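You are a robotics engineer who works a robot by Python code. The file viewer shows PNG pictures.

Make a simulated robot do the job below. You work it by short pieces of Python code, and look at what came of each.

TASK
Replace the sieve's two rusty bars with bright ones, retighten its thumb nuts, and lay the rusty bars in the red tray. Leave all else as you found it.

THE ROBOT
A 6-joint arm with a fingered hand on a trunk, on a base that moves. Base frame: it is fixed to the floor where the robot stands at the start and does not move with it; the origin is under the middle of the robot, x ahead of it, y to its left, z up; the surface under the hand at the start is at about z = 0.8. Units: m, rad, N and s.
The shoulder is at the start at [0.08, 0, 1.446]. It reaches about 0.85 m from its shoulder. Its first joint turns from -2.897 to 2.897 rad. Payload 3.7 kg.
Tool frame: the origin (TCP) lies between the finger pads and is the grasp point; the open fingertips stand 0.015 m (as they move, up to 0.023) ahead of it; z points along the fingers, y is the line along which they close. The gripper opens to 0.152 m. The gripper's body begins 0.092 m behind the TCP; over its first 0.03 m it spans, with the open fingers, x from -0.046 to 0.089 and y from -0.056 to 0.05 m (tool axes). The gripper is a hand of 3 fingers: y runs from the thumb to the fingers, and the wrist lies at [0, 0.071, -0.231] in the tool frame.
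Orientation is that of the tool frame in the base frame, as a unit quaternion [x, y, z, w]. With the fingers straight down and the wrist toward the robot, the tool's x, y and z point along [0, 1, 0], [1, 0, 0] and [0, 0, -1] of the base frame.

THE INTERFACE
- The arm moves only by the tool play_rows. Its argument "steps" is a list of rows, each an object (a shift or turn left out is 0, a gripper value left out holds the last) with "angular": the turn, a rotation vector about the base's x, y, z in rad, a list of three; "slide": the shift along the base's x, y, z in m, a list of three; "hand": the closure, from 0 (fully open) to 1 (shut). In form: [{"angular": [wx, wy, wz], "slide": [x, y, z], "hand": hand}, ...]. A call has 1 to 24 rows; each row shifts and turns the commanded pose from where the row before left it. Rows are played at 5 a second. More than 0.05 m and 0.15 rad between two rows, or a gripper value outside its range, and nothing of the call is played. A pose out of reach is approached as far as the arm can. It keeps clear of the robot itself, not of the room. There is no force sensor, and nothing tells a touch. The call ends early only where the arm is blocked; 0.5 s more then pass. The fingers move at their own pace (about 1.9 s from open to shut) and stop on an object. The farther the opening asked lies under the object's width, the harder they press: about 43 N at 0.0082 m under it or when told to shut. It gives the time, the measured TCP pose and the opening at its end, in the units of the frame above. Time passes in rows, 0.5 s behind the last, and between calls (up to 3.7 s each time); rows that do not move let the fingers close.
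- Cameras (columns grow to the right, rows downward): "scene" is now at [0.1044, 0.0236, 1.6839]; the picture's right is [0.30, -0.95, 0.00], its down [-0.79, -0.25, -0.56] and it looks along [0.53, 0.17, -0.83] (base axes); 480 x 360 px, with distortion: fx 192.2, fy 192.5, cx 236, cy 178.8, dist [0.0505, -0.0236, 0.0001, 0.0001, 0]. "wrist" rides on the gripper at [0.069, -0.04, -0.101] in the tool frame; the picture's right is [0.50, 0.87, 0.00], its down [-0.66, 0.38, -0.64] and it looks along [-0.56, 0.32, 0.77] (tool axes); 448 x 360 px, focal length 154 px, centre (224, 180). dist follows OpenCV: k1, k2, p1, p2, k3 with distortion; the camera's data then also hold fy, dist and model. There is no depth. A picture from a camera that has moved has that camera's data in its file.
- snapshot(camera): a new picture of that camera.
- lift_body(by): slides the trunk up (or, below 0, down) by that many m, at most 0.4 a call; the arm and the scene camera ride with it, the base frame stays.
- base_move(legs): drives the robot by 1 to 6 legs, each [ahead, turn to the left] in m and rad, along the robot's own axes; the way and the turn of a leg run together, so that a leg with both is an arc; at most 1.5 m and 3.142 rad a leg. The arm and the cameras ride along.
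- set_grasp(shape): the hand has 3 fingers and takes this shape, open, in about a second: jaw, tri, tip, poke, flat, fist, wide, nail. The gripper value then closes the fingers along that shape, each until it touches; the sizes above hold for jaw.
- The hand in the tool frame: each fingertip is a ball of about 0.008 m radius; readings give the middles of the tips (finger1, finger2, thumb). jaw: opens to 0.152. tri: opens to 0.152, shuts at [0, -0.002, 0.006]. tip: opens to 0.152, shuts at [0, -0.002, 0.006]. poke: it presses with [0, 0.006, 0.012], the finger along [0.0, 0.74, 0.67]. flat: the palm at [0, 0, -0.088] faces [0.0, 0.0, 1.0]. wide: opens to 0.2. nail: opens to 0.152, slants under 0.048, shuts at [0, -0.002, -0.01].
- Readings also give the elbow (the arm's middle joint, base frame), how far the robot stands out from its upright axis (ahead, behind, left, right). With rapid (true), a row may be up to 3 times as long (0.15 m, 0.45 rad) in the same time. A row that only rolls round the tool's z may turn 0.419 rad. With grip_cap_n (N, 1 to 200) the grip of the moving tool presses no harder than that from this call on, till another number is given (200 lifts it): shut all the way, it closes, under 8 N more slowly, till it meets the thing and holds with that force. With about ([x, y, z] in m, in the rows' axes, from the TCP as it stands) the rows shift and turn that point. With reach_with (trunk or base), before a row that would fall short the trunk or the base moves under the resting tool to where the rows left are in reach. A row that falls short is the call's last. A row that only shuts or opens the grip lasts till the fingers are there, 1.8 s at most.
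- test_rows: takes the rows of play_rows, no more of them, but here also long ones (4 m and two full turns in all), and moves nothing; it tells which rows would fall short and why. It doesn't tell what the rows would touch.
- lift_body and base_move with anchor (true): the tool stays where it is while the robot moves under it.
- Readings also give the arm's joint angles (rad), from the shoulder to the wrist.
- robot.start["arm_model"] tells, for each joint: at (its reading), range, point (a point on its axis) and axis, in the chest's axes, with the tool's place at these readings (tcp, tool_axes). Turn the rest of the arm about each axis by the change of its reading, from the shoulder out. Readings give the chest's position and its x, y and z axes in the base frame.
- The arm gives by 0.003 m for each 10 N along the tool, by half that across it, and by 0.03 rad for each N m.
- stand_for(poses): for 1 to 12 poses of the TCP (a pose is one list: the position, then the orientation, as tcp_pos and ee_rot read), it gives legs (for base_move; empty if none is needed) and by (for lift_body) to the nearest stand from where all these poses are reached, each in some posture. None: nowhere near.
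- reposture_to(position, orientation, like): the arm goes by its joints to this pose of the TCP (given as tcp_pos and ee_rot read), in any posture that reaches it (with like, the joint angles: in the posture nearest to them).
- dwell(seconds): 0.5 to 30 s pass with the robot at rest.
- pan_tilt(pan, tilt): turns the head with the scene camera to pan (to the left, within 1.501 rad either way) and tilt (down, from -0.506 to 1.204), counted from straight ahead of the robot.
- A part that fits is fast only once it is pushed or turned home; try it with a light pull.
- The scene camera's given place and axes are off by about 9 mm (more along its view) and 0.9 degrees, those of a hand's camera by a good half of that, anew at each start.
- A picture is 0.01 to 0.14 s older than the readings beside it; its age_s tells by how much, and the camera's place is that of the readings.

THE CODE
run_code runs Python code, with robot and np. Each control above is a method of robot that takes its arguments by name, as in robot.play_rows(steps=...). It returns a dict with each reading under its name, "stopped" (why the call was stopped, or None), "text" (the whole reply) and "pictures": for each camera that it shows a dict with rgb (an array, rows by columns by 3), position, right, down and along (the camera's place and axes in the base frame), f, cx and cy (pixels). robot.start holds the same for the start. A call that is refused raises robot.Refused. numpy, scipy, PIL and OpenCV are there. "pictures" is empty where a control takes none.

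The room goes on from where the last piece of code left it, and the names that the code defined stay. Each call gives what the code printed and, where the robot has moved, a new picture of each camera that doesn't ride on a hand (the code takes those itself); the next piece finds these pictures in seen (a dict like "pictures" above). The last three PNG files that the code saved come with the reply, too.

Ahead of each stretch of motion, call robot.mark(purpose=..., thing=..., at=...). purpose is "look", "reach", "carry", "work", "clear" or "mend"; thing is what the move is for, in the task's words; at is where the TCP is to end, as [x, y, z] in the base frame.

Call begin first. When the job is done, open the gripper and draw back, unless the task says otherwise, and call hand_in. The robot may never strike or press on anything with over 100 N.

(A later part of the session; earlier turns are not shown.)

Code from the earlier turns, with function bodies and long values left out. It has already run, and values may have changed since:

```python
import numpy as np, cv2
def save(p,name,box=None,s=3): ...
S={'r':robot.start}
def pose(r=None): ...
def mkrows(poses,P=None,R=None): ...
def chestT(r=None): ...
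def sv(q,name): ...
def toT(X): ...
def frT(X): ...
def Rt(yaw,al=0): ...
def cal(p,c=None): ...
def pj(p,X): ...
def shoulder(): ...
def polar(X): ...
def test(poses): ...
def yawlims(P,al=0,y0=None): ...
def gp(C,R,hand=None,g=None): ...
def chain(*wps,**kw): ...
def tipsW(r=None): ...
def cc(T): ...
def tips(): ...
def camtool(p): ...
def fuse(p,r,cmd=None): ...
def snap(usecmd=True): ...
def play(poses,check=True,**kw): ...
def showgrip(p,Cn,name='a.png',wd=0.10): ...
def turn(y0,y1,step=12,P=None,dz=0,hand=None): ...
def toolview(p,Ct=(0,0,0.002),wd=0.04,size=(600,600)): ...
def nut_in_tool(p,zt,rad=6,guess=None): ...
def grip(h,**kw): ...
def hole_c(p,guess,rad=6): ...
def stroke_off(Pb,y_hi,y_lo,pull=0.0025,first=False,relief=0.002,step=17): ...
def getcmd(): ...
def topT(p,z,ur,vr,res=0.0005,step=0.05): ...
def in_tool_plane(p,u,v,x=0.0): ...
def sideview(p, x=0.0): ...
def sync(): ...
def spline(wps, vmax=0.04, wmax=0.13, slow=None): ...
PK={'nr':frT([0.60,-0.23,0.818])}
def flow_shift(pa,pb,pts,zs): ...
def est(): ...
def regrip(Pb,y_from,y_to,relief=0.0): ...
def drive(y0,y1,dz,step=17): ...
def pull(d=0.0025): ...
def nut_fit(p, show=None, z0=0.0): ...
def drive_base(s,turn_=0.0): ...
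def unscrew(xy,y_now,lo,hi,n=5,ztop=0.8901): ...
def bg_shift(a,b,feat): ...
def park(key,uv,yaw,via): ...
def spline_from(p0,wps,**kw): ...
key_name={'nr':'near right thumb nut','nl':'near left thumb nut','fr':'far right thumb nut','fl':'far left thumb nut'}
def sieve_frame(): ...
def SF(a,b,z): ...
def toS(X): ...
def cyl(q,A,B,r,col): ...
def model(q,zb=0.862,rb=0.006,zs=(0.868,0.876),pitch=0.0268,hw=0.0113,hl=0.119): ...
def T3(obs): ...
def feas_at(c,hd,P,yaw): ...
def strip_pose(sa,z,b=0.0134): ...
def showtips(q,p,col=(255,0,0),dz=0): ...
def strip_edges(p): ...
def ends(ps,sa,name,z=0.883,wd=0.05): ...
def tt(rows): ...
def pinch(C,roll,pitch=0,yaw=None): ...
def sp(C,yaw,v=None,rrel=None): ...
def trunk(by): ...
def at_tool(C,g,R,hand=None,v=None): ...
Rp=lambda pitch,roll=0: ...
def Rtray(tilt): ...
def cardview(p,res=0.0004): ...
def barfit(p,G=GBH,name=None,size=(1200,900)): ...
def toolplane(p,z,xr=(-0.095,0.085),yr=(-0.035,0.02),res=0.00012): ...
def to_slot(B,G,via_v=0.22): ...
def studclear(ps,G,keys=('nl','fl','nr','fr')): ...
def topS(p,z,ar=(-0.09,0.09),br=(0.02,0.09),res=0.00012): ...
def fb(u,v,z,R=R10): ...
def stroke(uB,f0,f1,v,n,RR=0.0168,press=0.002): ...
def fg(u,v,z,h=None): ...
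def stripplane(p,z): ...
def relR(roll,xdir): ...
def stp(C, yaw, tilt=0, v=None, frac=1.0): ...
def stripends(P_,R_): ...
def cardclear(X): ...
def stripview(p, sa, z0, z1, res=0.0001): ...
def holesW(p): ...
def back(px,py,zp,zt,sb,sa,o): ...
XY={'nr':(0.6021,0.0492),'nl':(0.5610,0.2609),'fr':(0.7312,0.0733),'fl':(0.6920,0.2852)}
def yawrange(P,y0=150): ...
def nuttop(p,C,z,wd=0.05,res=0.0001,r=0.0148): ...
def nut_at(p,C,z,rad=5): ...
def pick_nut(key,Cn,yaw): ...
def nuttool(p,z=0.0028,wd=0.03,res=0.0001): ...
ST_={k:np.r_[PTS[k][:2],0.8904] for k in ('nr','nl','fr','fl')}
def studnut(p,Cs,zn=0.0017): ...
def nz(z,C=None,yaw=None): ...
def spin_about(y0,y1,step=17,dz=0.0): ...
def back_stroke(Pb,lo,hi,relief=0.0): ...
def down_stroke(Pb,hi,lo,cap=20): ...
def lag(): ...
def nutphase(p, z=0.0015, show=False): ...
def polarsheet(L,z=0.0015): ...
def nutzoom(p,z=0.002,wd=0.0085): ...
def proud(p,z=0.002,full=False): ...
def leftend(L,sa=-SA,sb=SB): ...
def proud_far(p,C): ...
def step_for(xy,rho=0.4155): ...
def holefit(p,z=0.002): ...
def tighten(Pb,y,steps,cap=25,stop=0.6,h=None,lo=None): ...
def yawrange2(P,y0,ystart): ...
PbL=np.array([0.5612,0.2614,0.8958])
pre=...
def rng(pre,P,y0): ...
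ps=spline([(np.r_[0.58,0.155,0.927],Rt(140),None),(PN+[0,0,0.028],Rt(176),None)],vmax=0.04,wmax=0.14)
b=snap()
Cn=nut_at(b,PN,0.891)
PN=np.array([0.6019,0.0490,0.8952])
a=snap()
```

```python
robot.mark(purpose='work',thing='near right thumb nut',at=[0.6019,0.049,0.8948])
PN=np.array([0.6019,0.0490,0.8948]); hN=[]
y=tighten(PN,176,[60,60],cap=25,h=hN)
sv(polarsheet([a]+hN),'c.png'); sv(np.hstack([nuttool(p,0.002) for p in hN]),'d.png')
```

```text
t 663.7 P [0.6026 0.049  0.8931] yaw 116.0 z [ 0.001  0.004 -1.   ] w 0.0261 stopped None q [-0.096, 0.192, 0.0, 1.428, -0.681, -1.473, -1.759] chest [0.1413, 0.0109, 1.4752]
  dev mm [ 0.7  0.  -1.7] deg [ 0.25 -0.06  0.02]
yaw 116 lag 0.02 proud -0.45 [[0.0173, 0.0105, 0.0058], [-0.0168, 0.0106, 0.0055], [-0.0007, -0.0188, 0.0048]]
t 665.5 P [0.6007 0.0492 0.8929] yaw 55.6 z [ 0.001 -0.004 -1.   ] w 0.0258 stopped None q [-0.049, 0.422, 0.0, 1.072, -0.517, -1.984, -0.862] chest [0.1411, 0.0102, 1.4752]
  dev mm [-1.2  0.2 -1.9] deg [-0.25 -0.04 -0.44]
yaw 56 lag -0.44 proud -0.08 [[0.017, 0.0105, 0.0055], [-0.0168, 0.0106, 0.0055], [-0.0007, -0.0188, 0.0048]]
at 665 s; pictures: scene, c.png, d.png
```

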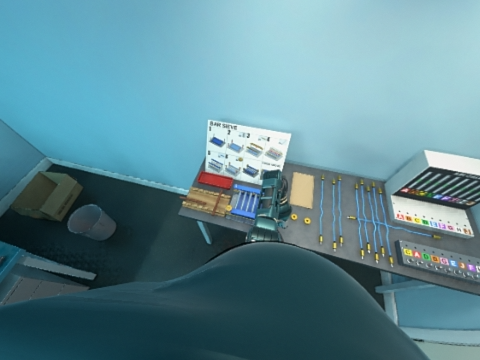

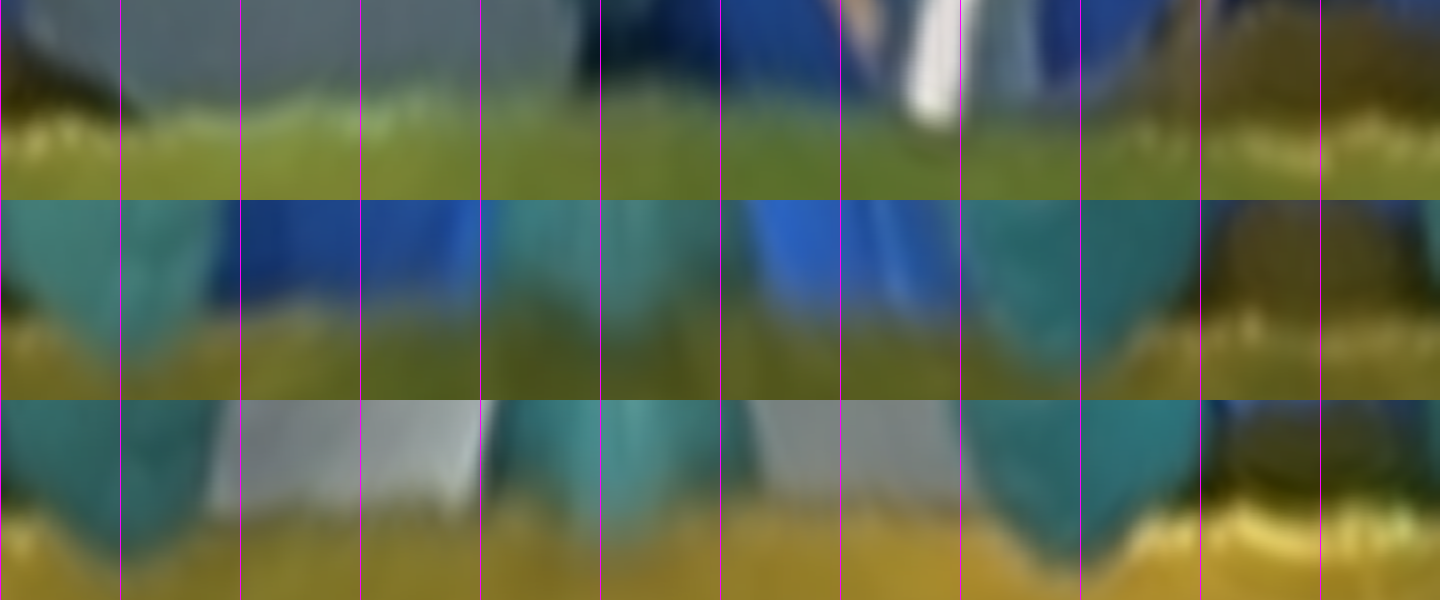

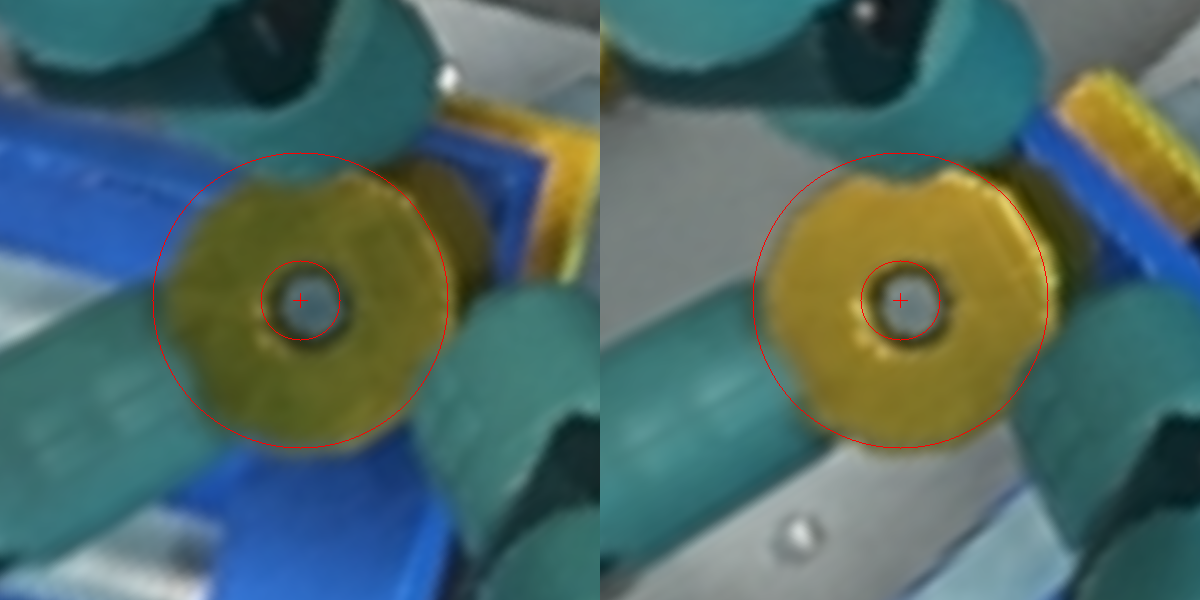

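```python
PNo=np.array([0.6019,0.0490,0.8958])
back_stroke(PNo,56,176)
a=snap(); print('open',holefit(a),proud(a))
assert np.linalg.norm(holefit(a)[:2])<0.003
PN=np.array([0.6019,0.0490,0.8948]); hN2=[]
y=tighten(PN,176,[45,40,35],cap=25,h=hN2)
sv(polarsheet([a]+hN2),'c.png'); sv(np.hstack([nuttool(p,0.002) for p in hN2]),'d.png')
```

```text
t 669.1 P [0.6003 0.0497 0.895 ] yaw 175.8 z [ 0.004 -0.002 -1.   ] w 0.0498 stopped None q [0.049, 0.038, 0.0, 1.63, -0.136, -0.977, -2.934] chest [0.141, 0.0108, 1.4752]
  dev mm [-1.6  0.7 -0.8] deg [-0.09 -0.24 -0.21]
open [ 0.0015 -0.0013  0.002 ] -0.33
t 670.8 P [0.6007 0.0476 0.8931] yaw 131.0 z [ 0.003 -0.001 -1.   ] w 0.0252 stopped None q [-0.08, 0.134, 0.0, 1.503, -0.63, -1.321, -1.993] chest [0.1411, 0.0107, 1.4751]
  dev mm [-1.2 -1.4 -1.7] deg [-0.07 -0.15 -0.04]
yaw 131 lag -0.04 proud -0.07 [[0.0161, 0.0087, 0.0057], [-0.0179, 0.0114, 0.0064], [0.0001, -0.0192, 0.0048]]
t 672.2 P [0.6005 0.0484 0.8912] yaw 90.9 z [-0.002 -0.002 -1.   ] w 0.0261 stopped None q [-0.098, 0.286, 0.0, 1.286, -0.686, -1.721, -1.395] chest [0.1407, 0.0108, 1.4749]
  dev mm [-1.4 -0.6 -3.6] deg [-0.12  0.11 -0.08]
yaw 91 lag -0.08 proud -0.16 [[0.0149, 0.0088, 0.0058], [-0.019, 0.0095, 0.0047], [0.0003, -0.0184, 0.0039]]
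t 673.4 P [0.6028 0.0521 0.8924] yaw 56.6 z [-0.003  0.003 -1.   ] w 0.0266 stopped None q [-0.051, 0.421, 0.0, 1.08, -0.517, -1.981, -0.881] chest [0.1408, 0.013, 1.475]
  dev mm [ 0.9  3.1 -2.4] deg [0.18 0.19 0.65]
yaw 56 lag 0.65 proud 0.29 [[0.0149, 0.0088, 0.0058], [-0.016, 0.0092, 0.0052], [-0.0002, -0.0208, 0.0048]]
at 673 s; pictures: scene, c.png, d.png
```

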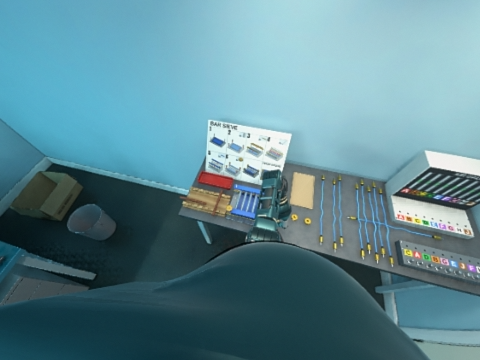

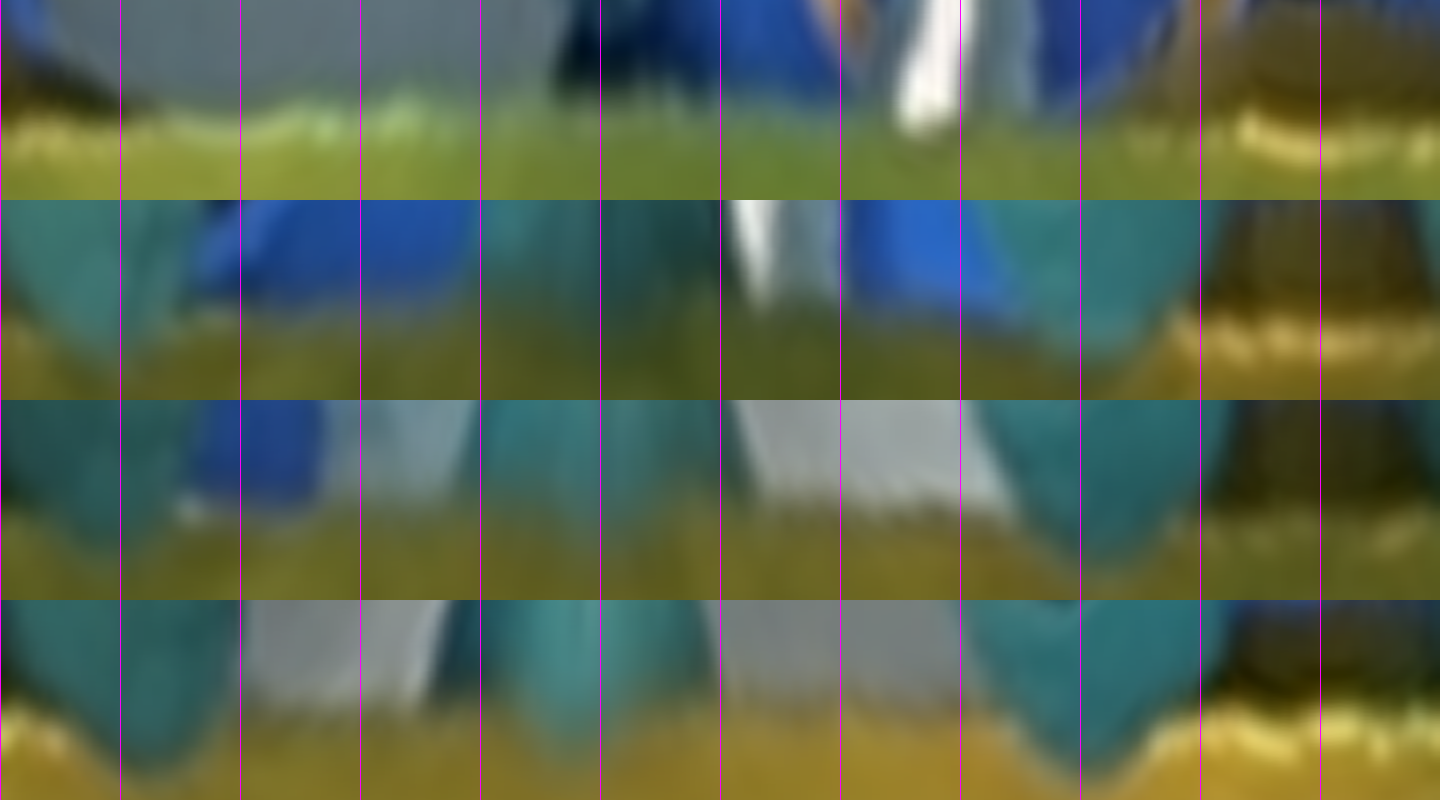

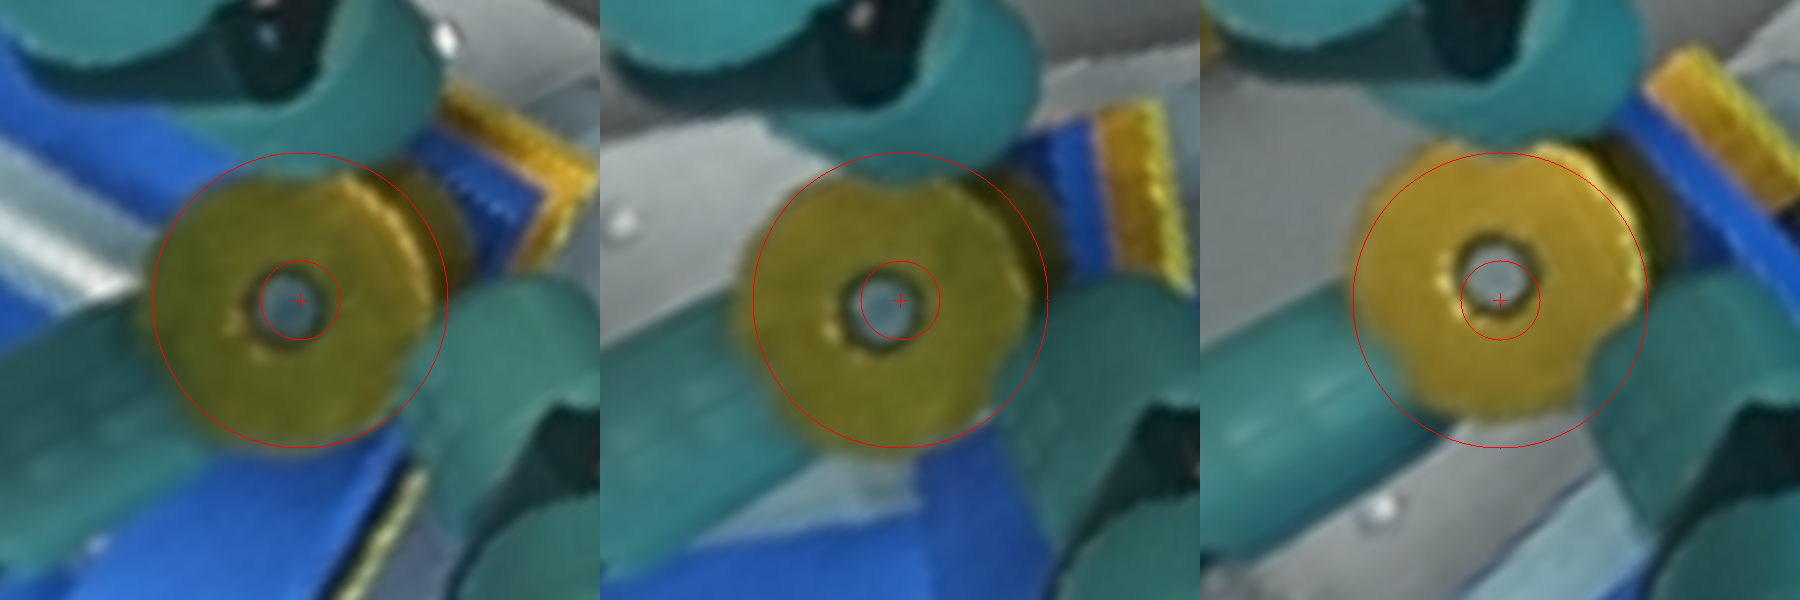

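```python
ref=hN2[-1]
play([(S['P'],S['R'],0.68),(PNo,Rt(64),None)]+turn(64,101,21,P=PNo))
a=snap(); print('open',holefit(a),proud(a))
assert np.linalg.norm(holefit(a)[:2])<0.003
hN3=[]
y=tighten(PN,101,[45],cap=25,h=hN3)
sv(polarsheet([hN[-1],ref]+hN3),'c.png')
def nutbig(p,z=0.001,wd=0.02):
    P,R=p['tool']; c=cal(p); C=nut_in_tool(p,z,6)[0]; C=nut_in_tool(p,z,6,guess=P+R@C)[0]
    xs=np.linspace(-wd,wd,600); X,Y=np.meshgrid(xs,xs)
    uv=pj(c,P+np.stack([C[0]+X.ravel(),C[1]+Y.ravel(),np.full(X.size,z)],1)@R.T).astype(np.float32)
    return cv2.remap(np.ascontiguousarray(p['rgb']),uv[:,0].reshape(X.shape),uv[:,1].reshape(X.shape),cv2.INTER_LANCZOS4)
sv(np.hstack([nutbig(p) for p in [hN[-1],ref]+hN3]),'d.png')
```

```text
t 675.6 P [0.6018 0.0476 0.8943] yaw 100.9 z [-0.002 -0.004 -1.   ] w 0.0475 stopped None q [-0.103, 0.25, 0.0, 1.349, -0.702, -1.634, -1.541] chest [0.1411, 0.0111, 1.475]
  dev mm [-0.1 -1.4 -1.5] deg [-0.24  0.09 -0.09]
open [ 0.0019 -0.0003  0.002 ] -0.22
t 677.3 P [0.6018 0.0477 0.8937] yaw 55.8 z [ 0.001 -0.004 -1.   ] w 0.0244 stopped None q [-0.049, 0.424, 0.0, 1.073, -0.52, -1.984, -0.867] chest [0.1413, 0.011, 1.4749]
  dev mm [-0.1 -1.3 -1.1] deg [-0.25 -0.04 -0.19]
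yaw 56 lag -0.19 proud 0.04 [[0.0181, 0.0101, 0.0049], [-0.017, 0.0106, 0.0063], [0.0, -0.0189, 0.0054]]
at 677 s; pictures: scene, c.png, d.png
```

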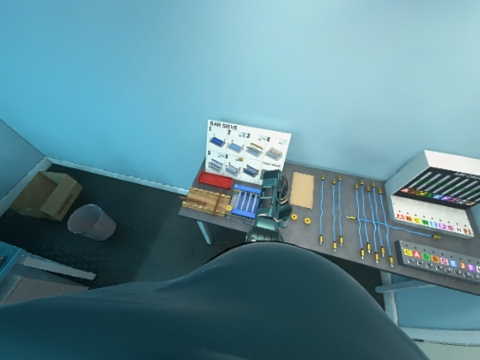

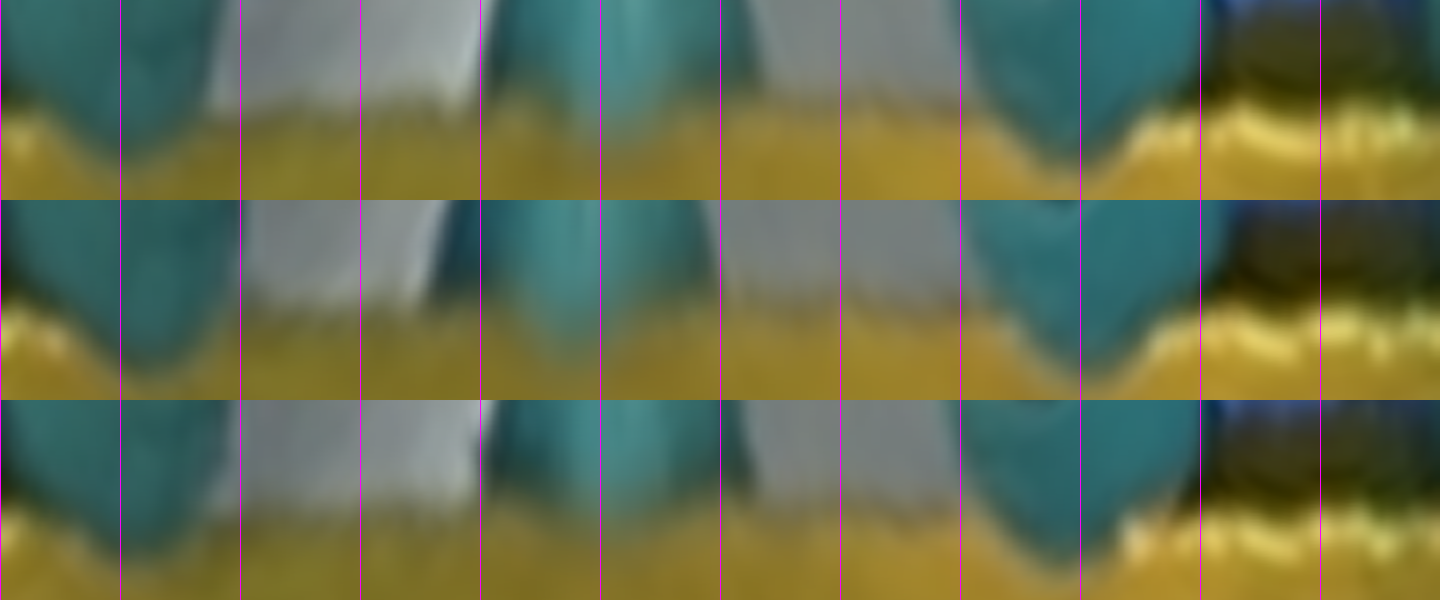

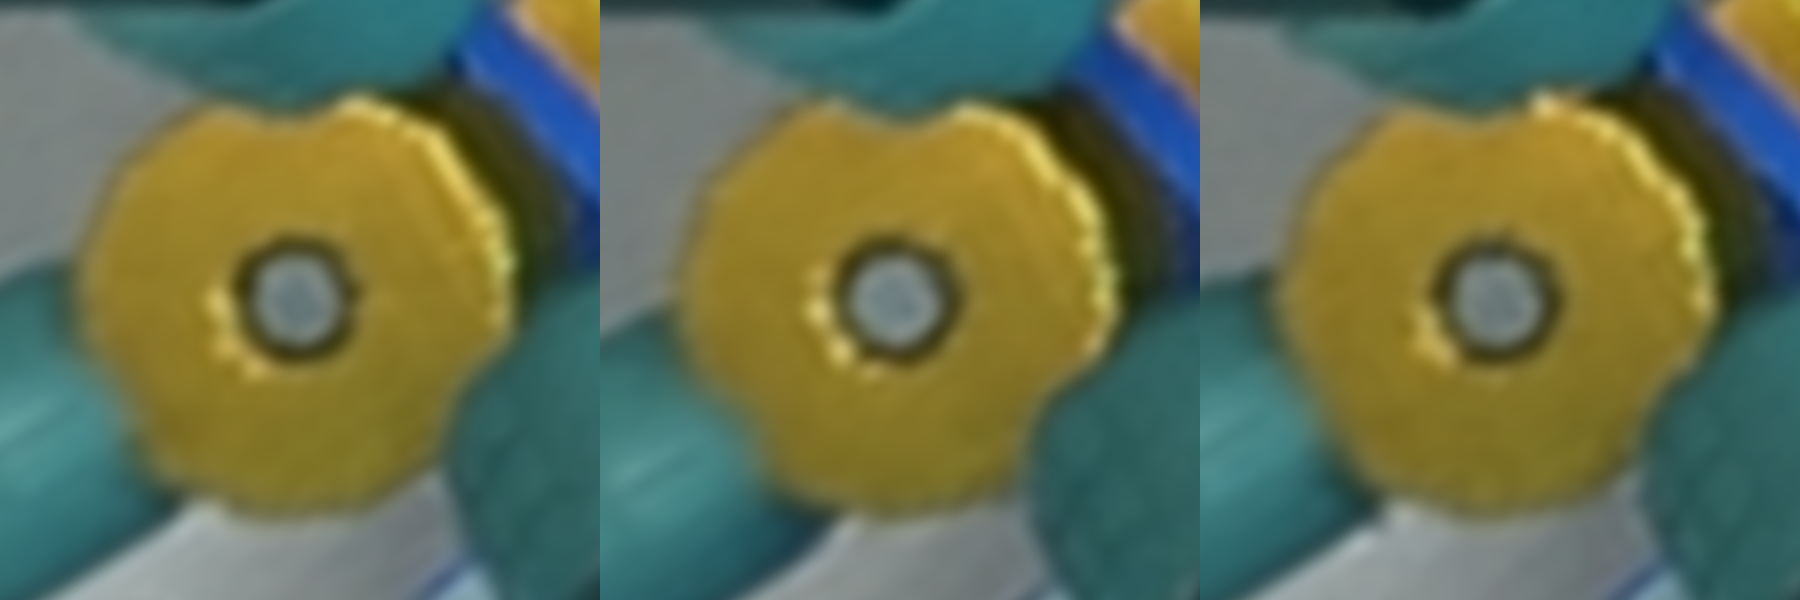

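```python
ps=robot.snapshot(camera='scene')['pictures']['scene']
try:
    im=topT(cal(ps),0.814,(0.52,0.82),(-0.34,0.0),res=0.0004)
except Exception as e:
    print(e); im=topT(ps,0.814,(0.52,0.82),(-0.34,0.0),res=0.0004)
sv(im,'c.png')
print(toT(PK['fr']),toT(PK['fl']))
print(key_name)
```

```text
[ 0.668  -0.23    0.8153] [ 0.668  -0.168   0.8153]
{'nr': 'near right thumb nut', 'nl': 'near left thumb nut', 'fr': 'far right thumb nut', 'fl': 'far left thumb nut'}
at 677 s; pictures: c.png
```

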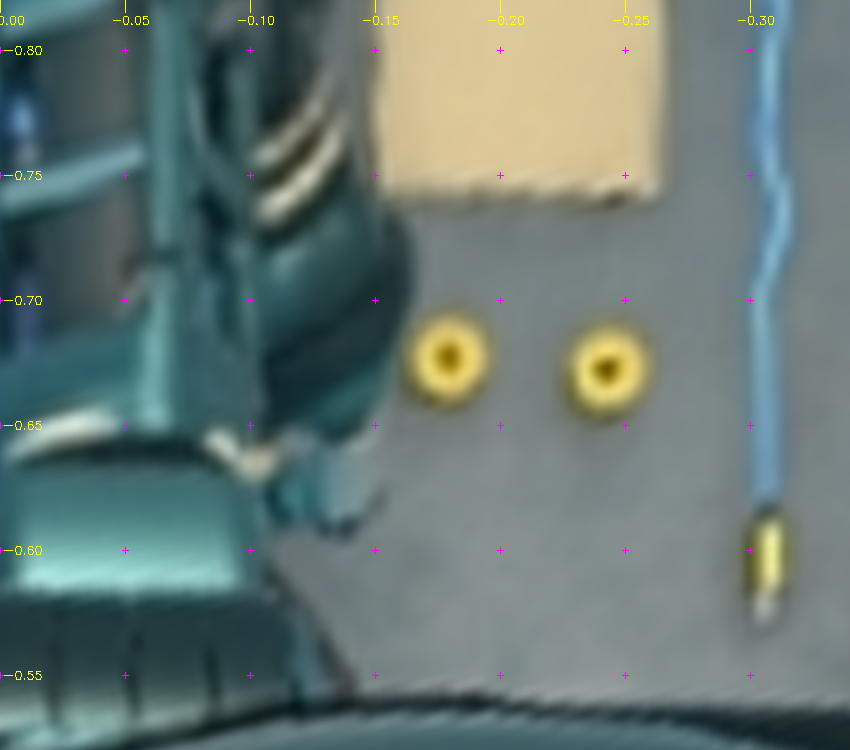

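```python
robot.mark(purpose='clear',thing='near right thumb nut',at=[0.6019,0.049,0.925])
p1=[(S['P'],S['R'],0.68),(PNo,Rt(64),None)]+turn(64,106,21,P=PNo)+[(PNo+[0,0,dz],Rt(y),None) for dz,y in ((0.004,114),(0.012,122),(0.022,130),(0.030,137))]
play(p1)
Cfr=frT([0.666,-0.228,0.814]); s=step_for(XY['fr']); hd=chestT()[1][:,0].copy(); hd[2]=0
Ph=np.r_[(Cfr-s*hd)[:2],0.862]
robot.mark(purpose='reach',thing='far right thumb nut',at=[float(Cfr[0]),float(Cfr[1]),0.8166])
play(spline([(np.r_[0.602,-0.03,0.922],Rt(145),0.70),(Ph,Rt(150),0.70)],vmax=0.04))
drive_base(s)
b=snap(); Cn=nut_at(b,Cfr,0.814); print(Cn,toT(Cn),S['P'])
save(b,'b.png',s=2.5); sv(nuttop(b,Cn,0.814,wd=0.04),'c.png')
```

```text
t 680.4 P [0.6023 0.0483 0.9254] yaw 137.2 z [-0.004 -0.002 -1.   ] w 0.0488 stopped None q [-0.07, 0.117, 0.0, 1.649, -0.574, -1.361, -2.171] chest [0.1409, 0.011, 1.475]
  dev mm [ 0.4 -0.7 -0.4] deg [-0.09  0.21  0.18]
t 681.9 P [ 0.6003 -0.1084  0.8603] yaw 150.1 z [-0.002 -0.001 -1.   ] w 0.046 stopped None q [0.443, 0.119, 0.0, 1.4, -0.199, -0.841, -2.833] chest [0.1409, 0.0115, 1.475]
  dev mm [-0.5 -2.5 -1.7] deg [-0.06  0.1   0.1 ]
t 683.7 P [ 0.6952 -0.0949  0.8603] yaw 150.1 z [ 0.001 -0.002 -1.   ] w 0.046 stopped None q [0.442, 0.117, 0.0, 1.4, -0.201, -0.843, -2.829] chest [0.237, 0.0258, 1.475]
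heading change -0.017852404677654667
sync mm [96.6 12.  -1.2]
[ 0.6971 -0.0933  0.814 ] [ 0.6647 -0.2299  0.814 ] [ 0.6974 -0.0939  0.8608]
at 684 s; pictures: scene, b.png, c.png
```

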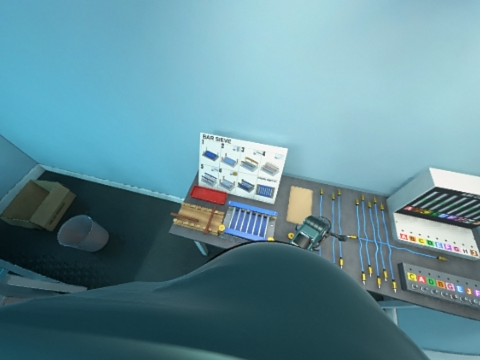

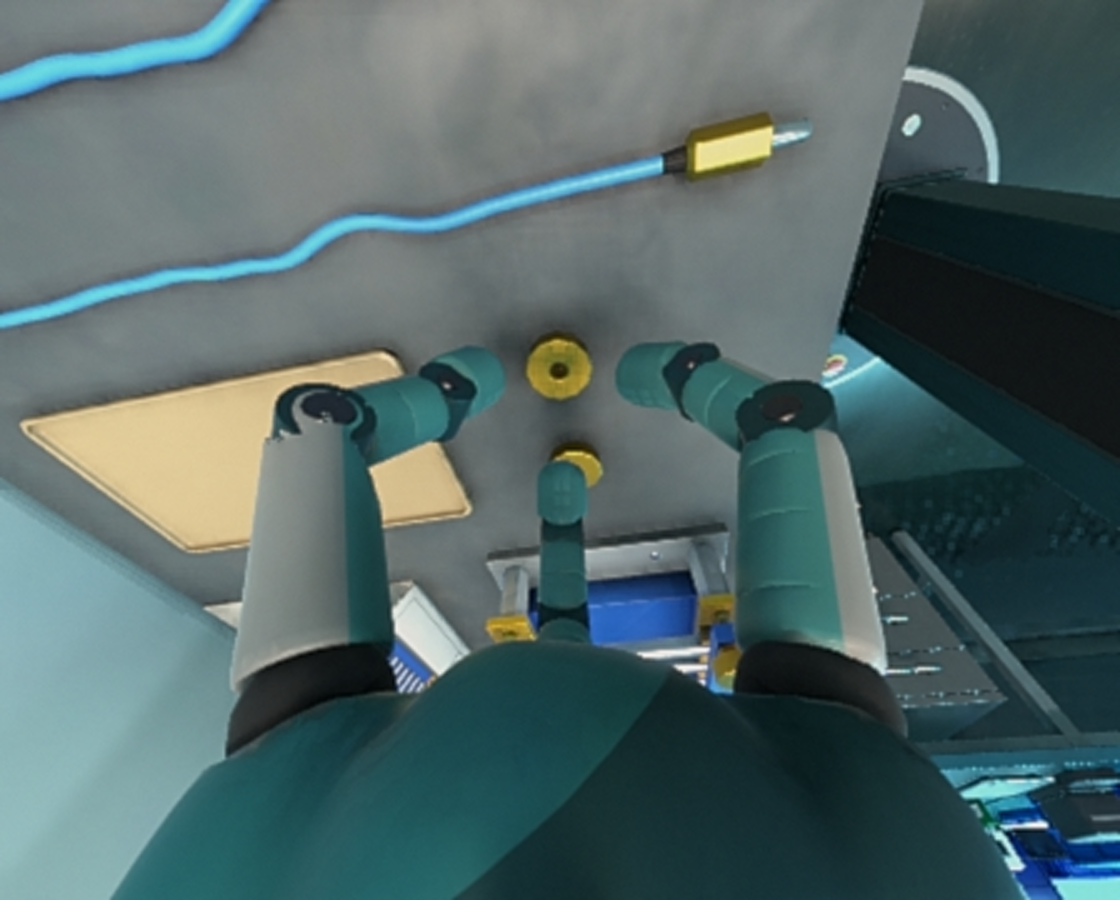

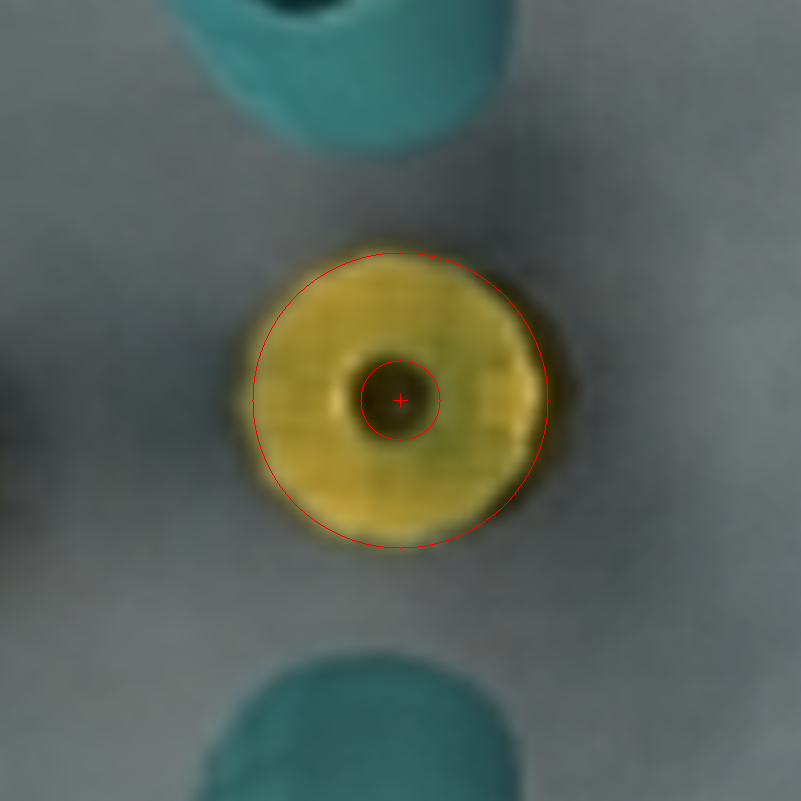

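```python
Cn=Cn+np.array([0.0002,0.0006,0])
a,b=pick_nut('fr',Cn,150)
print(holefit(a,0.003),holefit(b,0.003),nut_fit(b))
sv(np.hstack([nuttool(a,0.003),nuttool(b,0.003)]),'c.png'); save(b,'b.png',s=2.5)
```

```text
t 684.8 P [ 0.6968 -0.0937  0.8173] yaw 150.1 z [-0.002 -0.004 -1.   ] w 0.046 stopped None q [0.436, 0.155, 0.0, 1.178, -0.25, -0.665, -2.763] chest [0.2372, 0.0259, 1.4747]
  dev mm [-0.6 -1.7  0.7] deg [-0.21  0.14  0.1 ]
tips [[0.0269, 0.0146, 0.0057], [-0.0269, 0.0167, 0.0059], [0.0, -0.0321, 0.0057]] centre tool (array([-0.0006, -0.0006,  0.0058]), np.float64(0.0314700341272134)) world [ 0.6977 -0.0935  0.8115]
t 686.8 P [ 0.6971 -0.0932  0.8178] yaw 150.1 z [-0.002 -0.001 -1.   ] w 0.0252 stopped None q [0.435, 0.157, 0.0, 1.178, -0.251, -0.667, -2.761] chest [0.2367, 0.0258, 1.4747]
  dev mm [-0.3 -1.2  1.2] deg [-0.06  0.1   0.1 ]
tips [[0.0158, 0.0092, 0.0047], [-0.017, 0.0094, 0.006], [-0.0004, -0.0208, 0.0064]] centre tool (array([-0.0007, -0.0013,  0.0057]), np.float64(0.019518639614936686)) world [ 0.6985 -0.0933  0.8121]
t 688.1 P [ 0.6978 -0.0916  0.8309] yaw 150.1 z [-0.002 -0.001 -1.   ] w 0.0253 stopped None q [0.433, 0.14, 0.0, 1.257, -0.234, -0.726, -2.782] chest [0.2367, 0.0259, 1.4747]
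  dev mm [0.4 0.4 1.3] deg [-0.06  0.1   0.1 ]
tips [[0.0158, 0.0092, 0.0047], [-0.0164, 0.0087, 0.0049], [-0.0004, -0.0208, 0.0064]] centre tool (array([-0.0001, -0.0016,  0.0053]), np.float64(0.019233606620139287)) world [ 0.6992 -0.0923  0.8256]
[-0.0006 -0.0017  0.003 ] [-0.0008 -0.0018  0.003 ] [ 0.     -0.0023  0.0017]
at 688 s; pictures: scene, c.png, b.png
```

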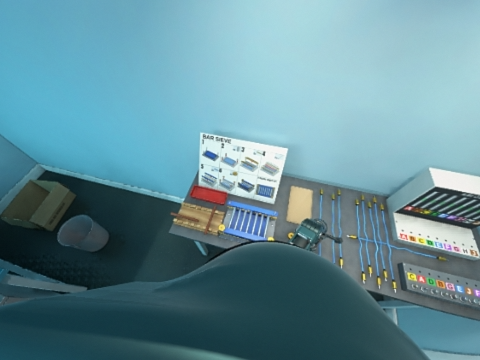

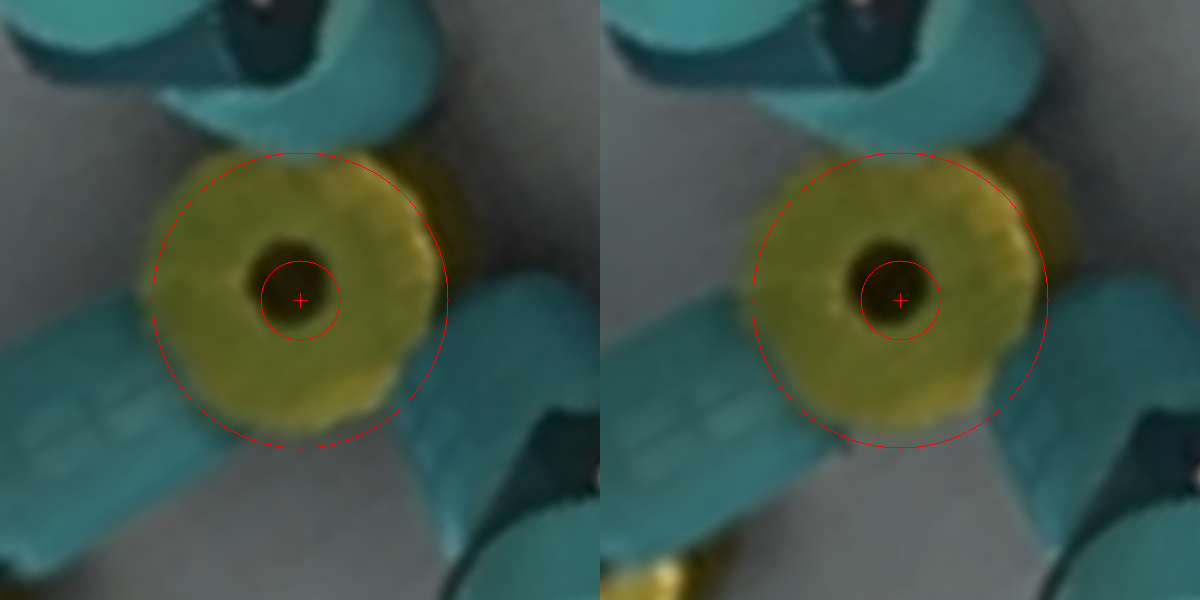

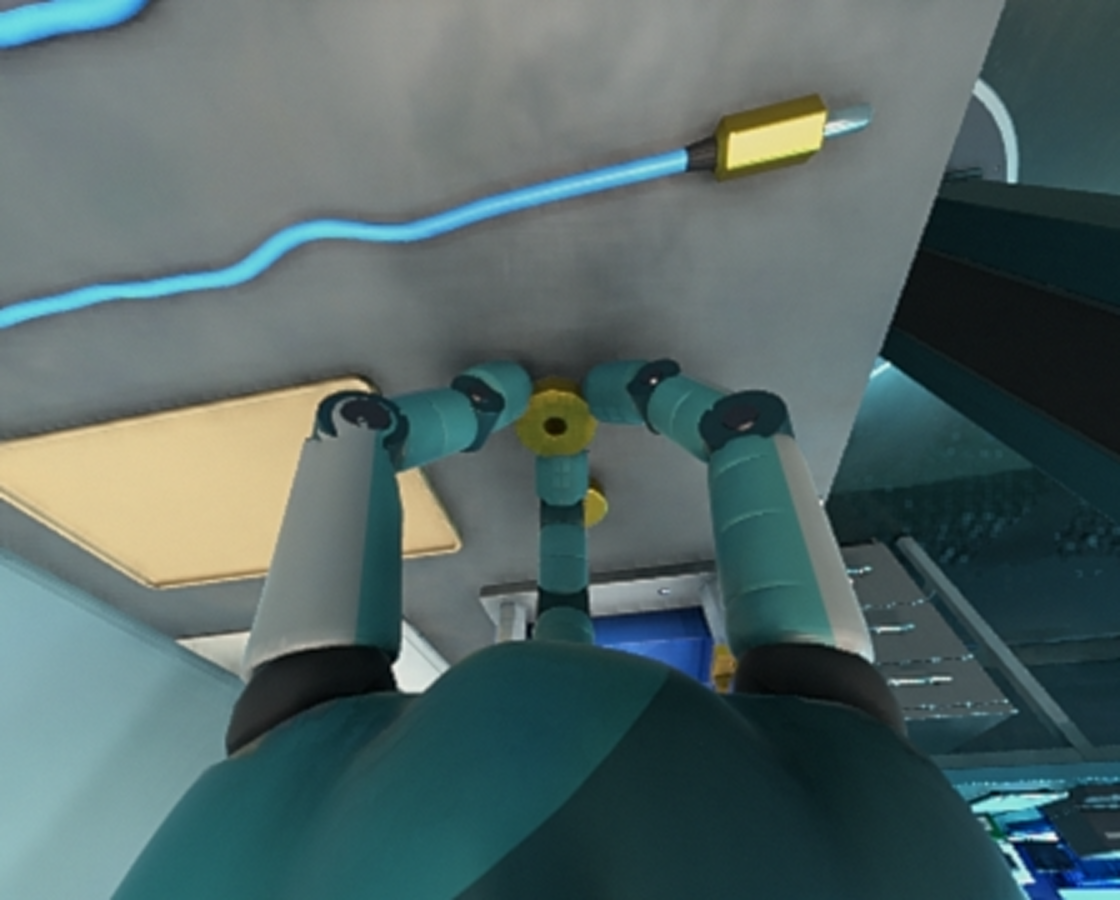

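```python
GN=np.array([-0.0007,-0.0017,0.003]); Cs=ST_['fr'].copy()
Pb=np.r_[XY['fr'],0.8962]
pre=[(np.r_[S['P'][:2],0.92],Rt(150),None),(Pb+[0,0,0.03],Rt(160),None),(Pb,Rt(160),None)]
rr=rng(pre,Pb,160); print(rr)
rr2=rng(pre[:2]+[(Pb+[0,0,0.002],Rt(160),None)],Pb+[0,0,0.002],160); print(rr2)
print(np.linalg.norm(Pb[:2]-shoulder()[:2]))
```

```text
[(183, 'row 5 (row 5: joint 6 at its end (1 is at the shoulder); short by 0.001 m and 0.052 rad; no clear post'), (-172, 'row 19 (row 19: joint 6 at its end (1 is at the shoulder); short by 0.001 m and 0.052 rad; no clear po')]
[(183, 'row 5 (row 5: joint 6 at its end (1 is at the shoulder); short by 0.001 m and 0.052 rad; no clear post'), (-172, 'row 19 (row 19: joint 6 at its end (1 is at the shoulder); short by 0.001 m and 0.052 rad; no clear po')]
0.4169050616339408
at 688 s; pictures: scene
```

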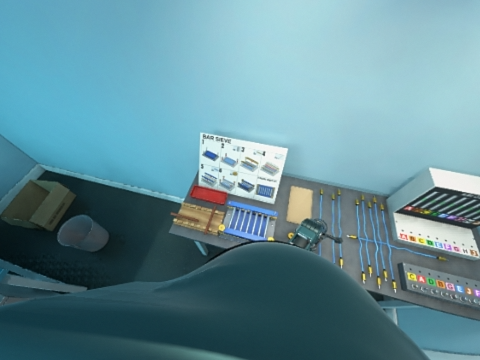

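```python
HI,LO=177,-167; Cc=Cs.copy()
robot.mark(purpose='carry',thing='far right thumb nut',at=[0.7312,0.0741,0.8969])
hv=at_tool(Cs+[0,0,0.031],GN,Rt(HI))
play(spline([(np.r_[0.703,-0.068,0.895],Rt(154),None),(np.r_[0.718,0.005,0.928],Rt(165),None),hv+(0.025,)],vmax=0.04))
b=snap(); sv(studnut(b,Cs,GN[2]),'c.png'); print(holefit(b,0.003)); save(b,'b.png',s=2.5)
```

```text
t 690.0 P [0.7304 0.0736 0.9244] yaw 176.8 z [-0.004 -0.004 -1.   ] w 0.0254 stopped None q [0.033, 0.143, 0.0, 1.618, -0.129, -1.077, -2.951] chest [0.2376, 0.026, 1.4749]
  dev mm [0.9 0.2 0. ] deg [-0.24  0.25 -0.16]
[-0.0007 -0.0018  0.003 ]
at 690 s; pictures: scene, c.png, b.png
```

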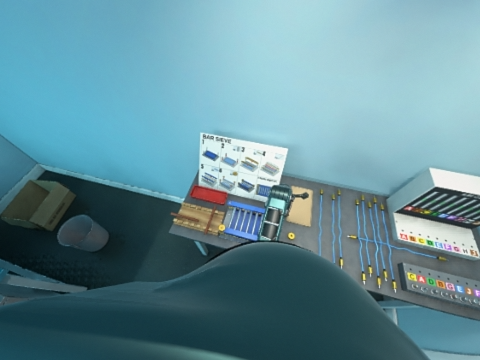

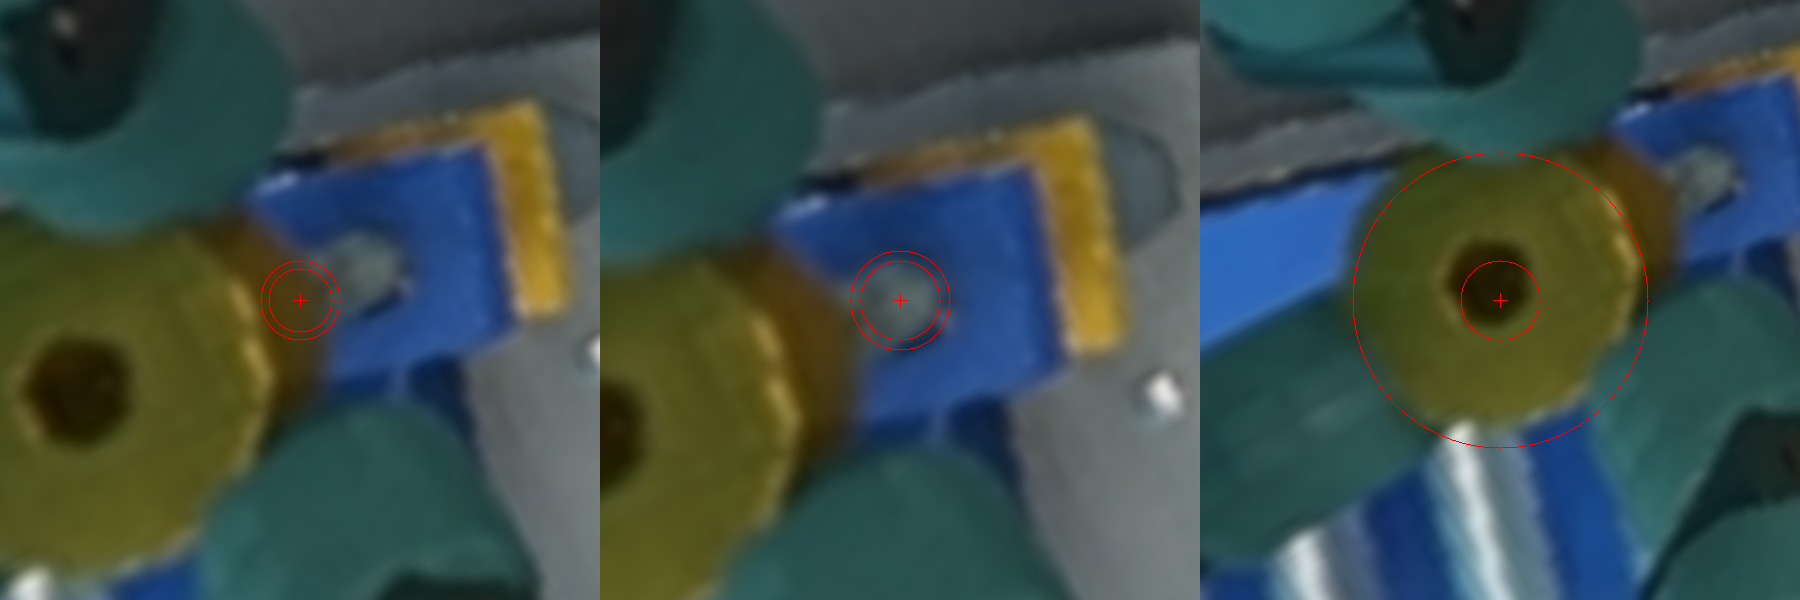

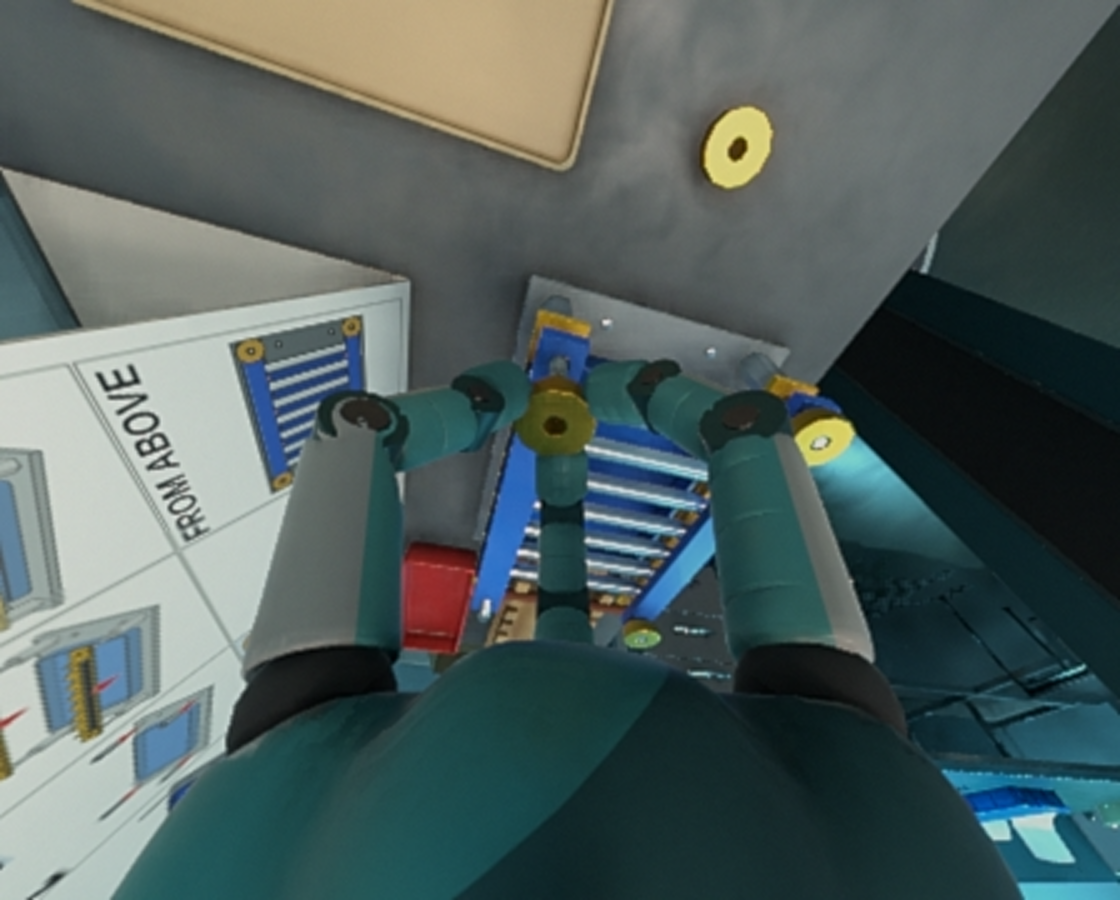

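```python
Cc=Cs+np.array([-0.0002,0.0,0])
play([nz(z) for z in (0.912,0.9065,0.9035,0.901,0.8985)])
a=snap(); tips(); print(holefit(a,0.003)); sv(nuttool(a,0.003),'c.png')
```

```text
t 691.6 P [0.7291 0.0734 0.9028] yaw 176.8 z [-0.003 -0.003 -1.   ] w 0.0258 stopped None q [0.033, 0.138, 0.0, 1.534, -0.134, -0.988, -2.936] chest [0.2375, 0.0255, 1.4749]
  dev mm [-0.2 -0.   1.3] deg [-0.16  0.17 -0.16]
tips [[0.0158, 0.0092, 0.0047], [-0.0164, 0.0087, 0.0049], [-0.0004, -0.0208, 0.0064]] centre tool (array([-0.0001, -0.0016,  0.0053]), np.float64(0.019233606620139287)) world [0.7307 0.0734 0.8975]
[-0.0014 -0.0021  0.003 ]
at 692 s; pictures: scene, c.png
```

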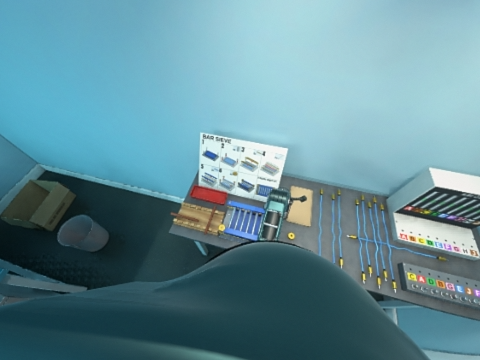

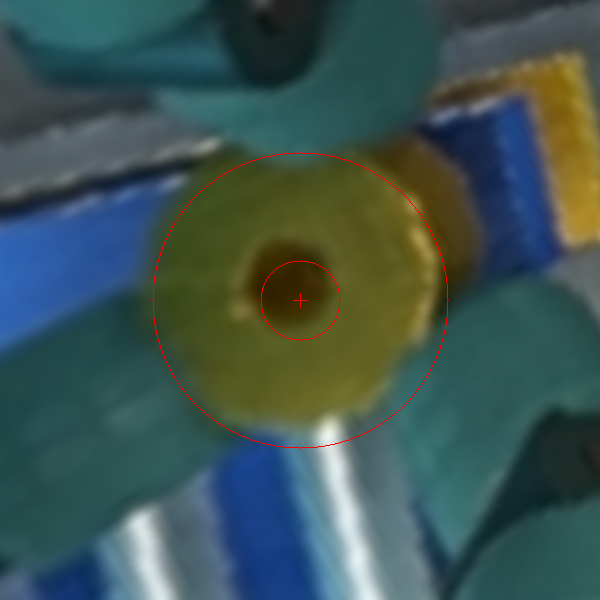

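```python
robot.mark(purpose='work',thing='far right thumb nut',at=[0.7312,0.0733,0.895])
play([nz(z) for z in (0.896,0.8939)])
a=snap(); print(holefit(a,0.003))
spin_about(HI,LO,18)
b=snap(); tips(); print(holefit(b,0.003), proud(b,0.003))
sv(np.hstack([nuttool(a,0.003),nuttool(b,0.003)]),'c.png'); print(pose()[0]-S['P'], lag())
```

```text
t 692.5 P [0.7301 0.0728 0.897 ] yaw 176.8 z [-0.003 -0.003 -1.   ] w 0.0256 stopped None q [0.033, 0.138, 0.0, 1.517, -0.136, -0.969, -2.932] chest [0.2363, 0.0264, 1.4749]
  dev mm [ 0.8 -0.6  0.1] deg [-0.16  0.17 -0.16]
[-0.0003 -0.0019  0.003 ]
t 697.0 P [0.7312 0.0726 0.897 ] yaw -167.0 z [-0.002 -0.003 -1.   ] w 0.0263 stopped None q [0.093, 0.143, 0.0, 1.508, 0.129, -0.967, 2.936] chest [0.2359, 0.0269, 1.4749]
cmd vs planned [ 0.2 -0.7  0. ]
tips [[0.0158, 0.0092, 0.0047], [-0.0164, 0.0087, 0.0049], [-0.0001, -0.0201, 0.0052]] centre tool (array([-0.0001, -0.0011,  0.0049]), np.float64(0.018987959150971897)) world [0.7322 0.073  0.8921]
[-0.0001 -0.0019  0.003 ] -2.26
[ 0.0017 -0.0004  0.0001] -0.015565928396852015
at 697 s; pictures: scene, c.png
```

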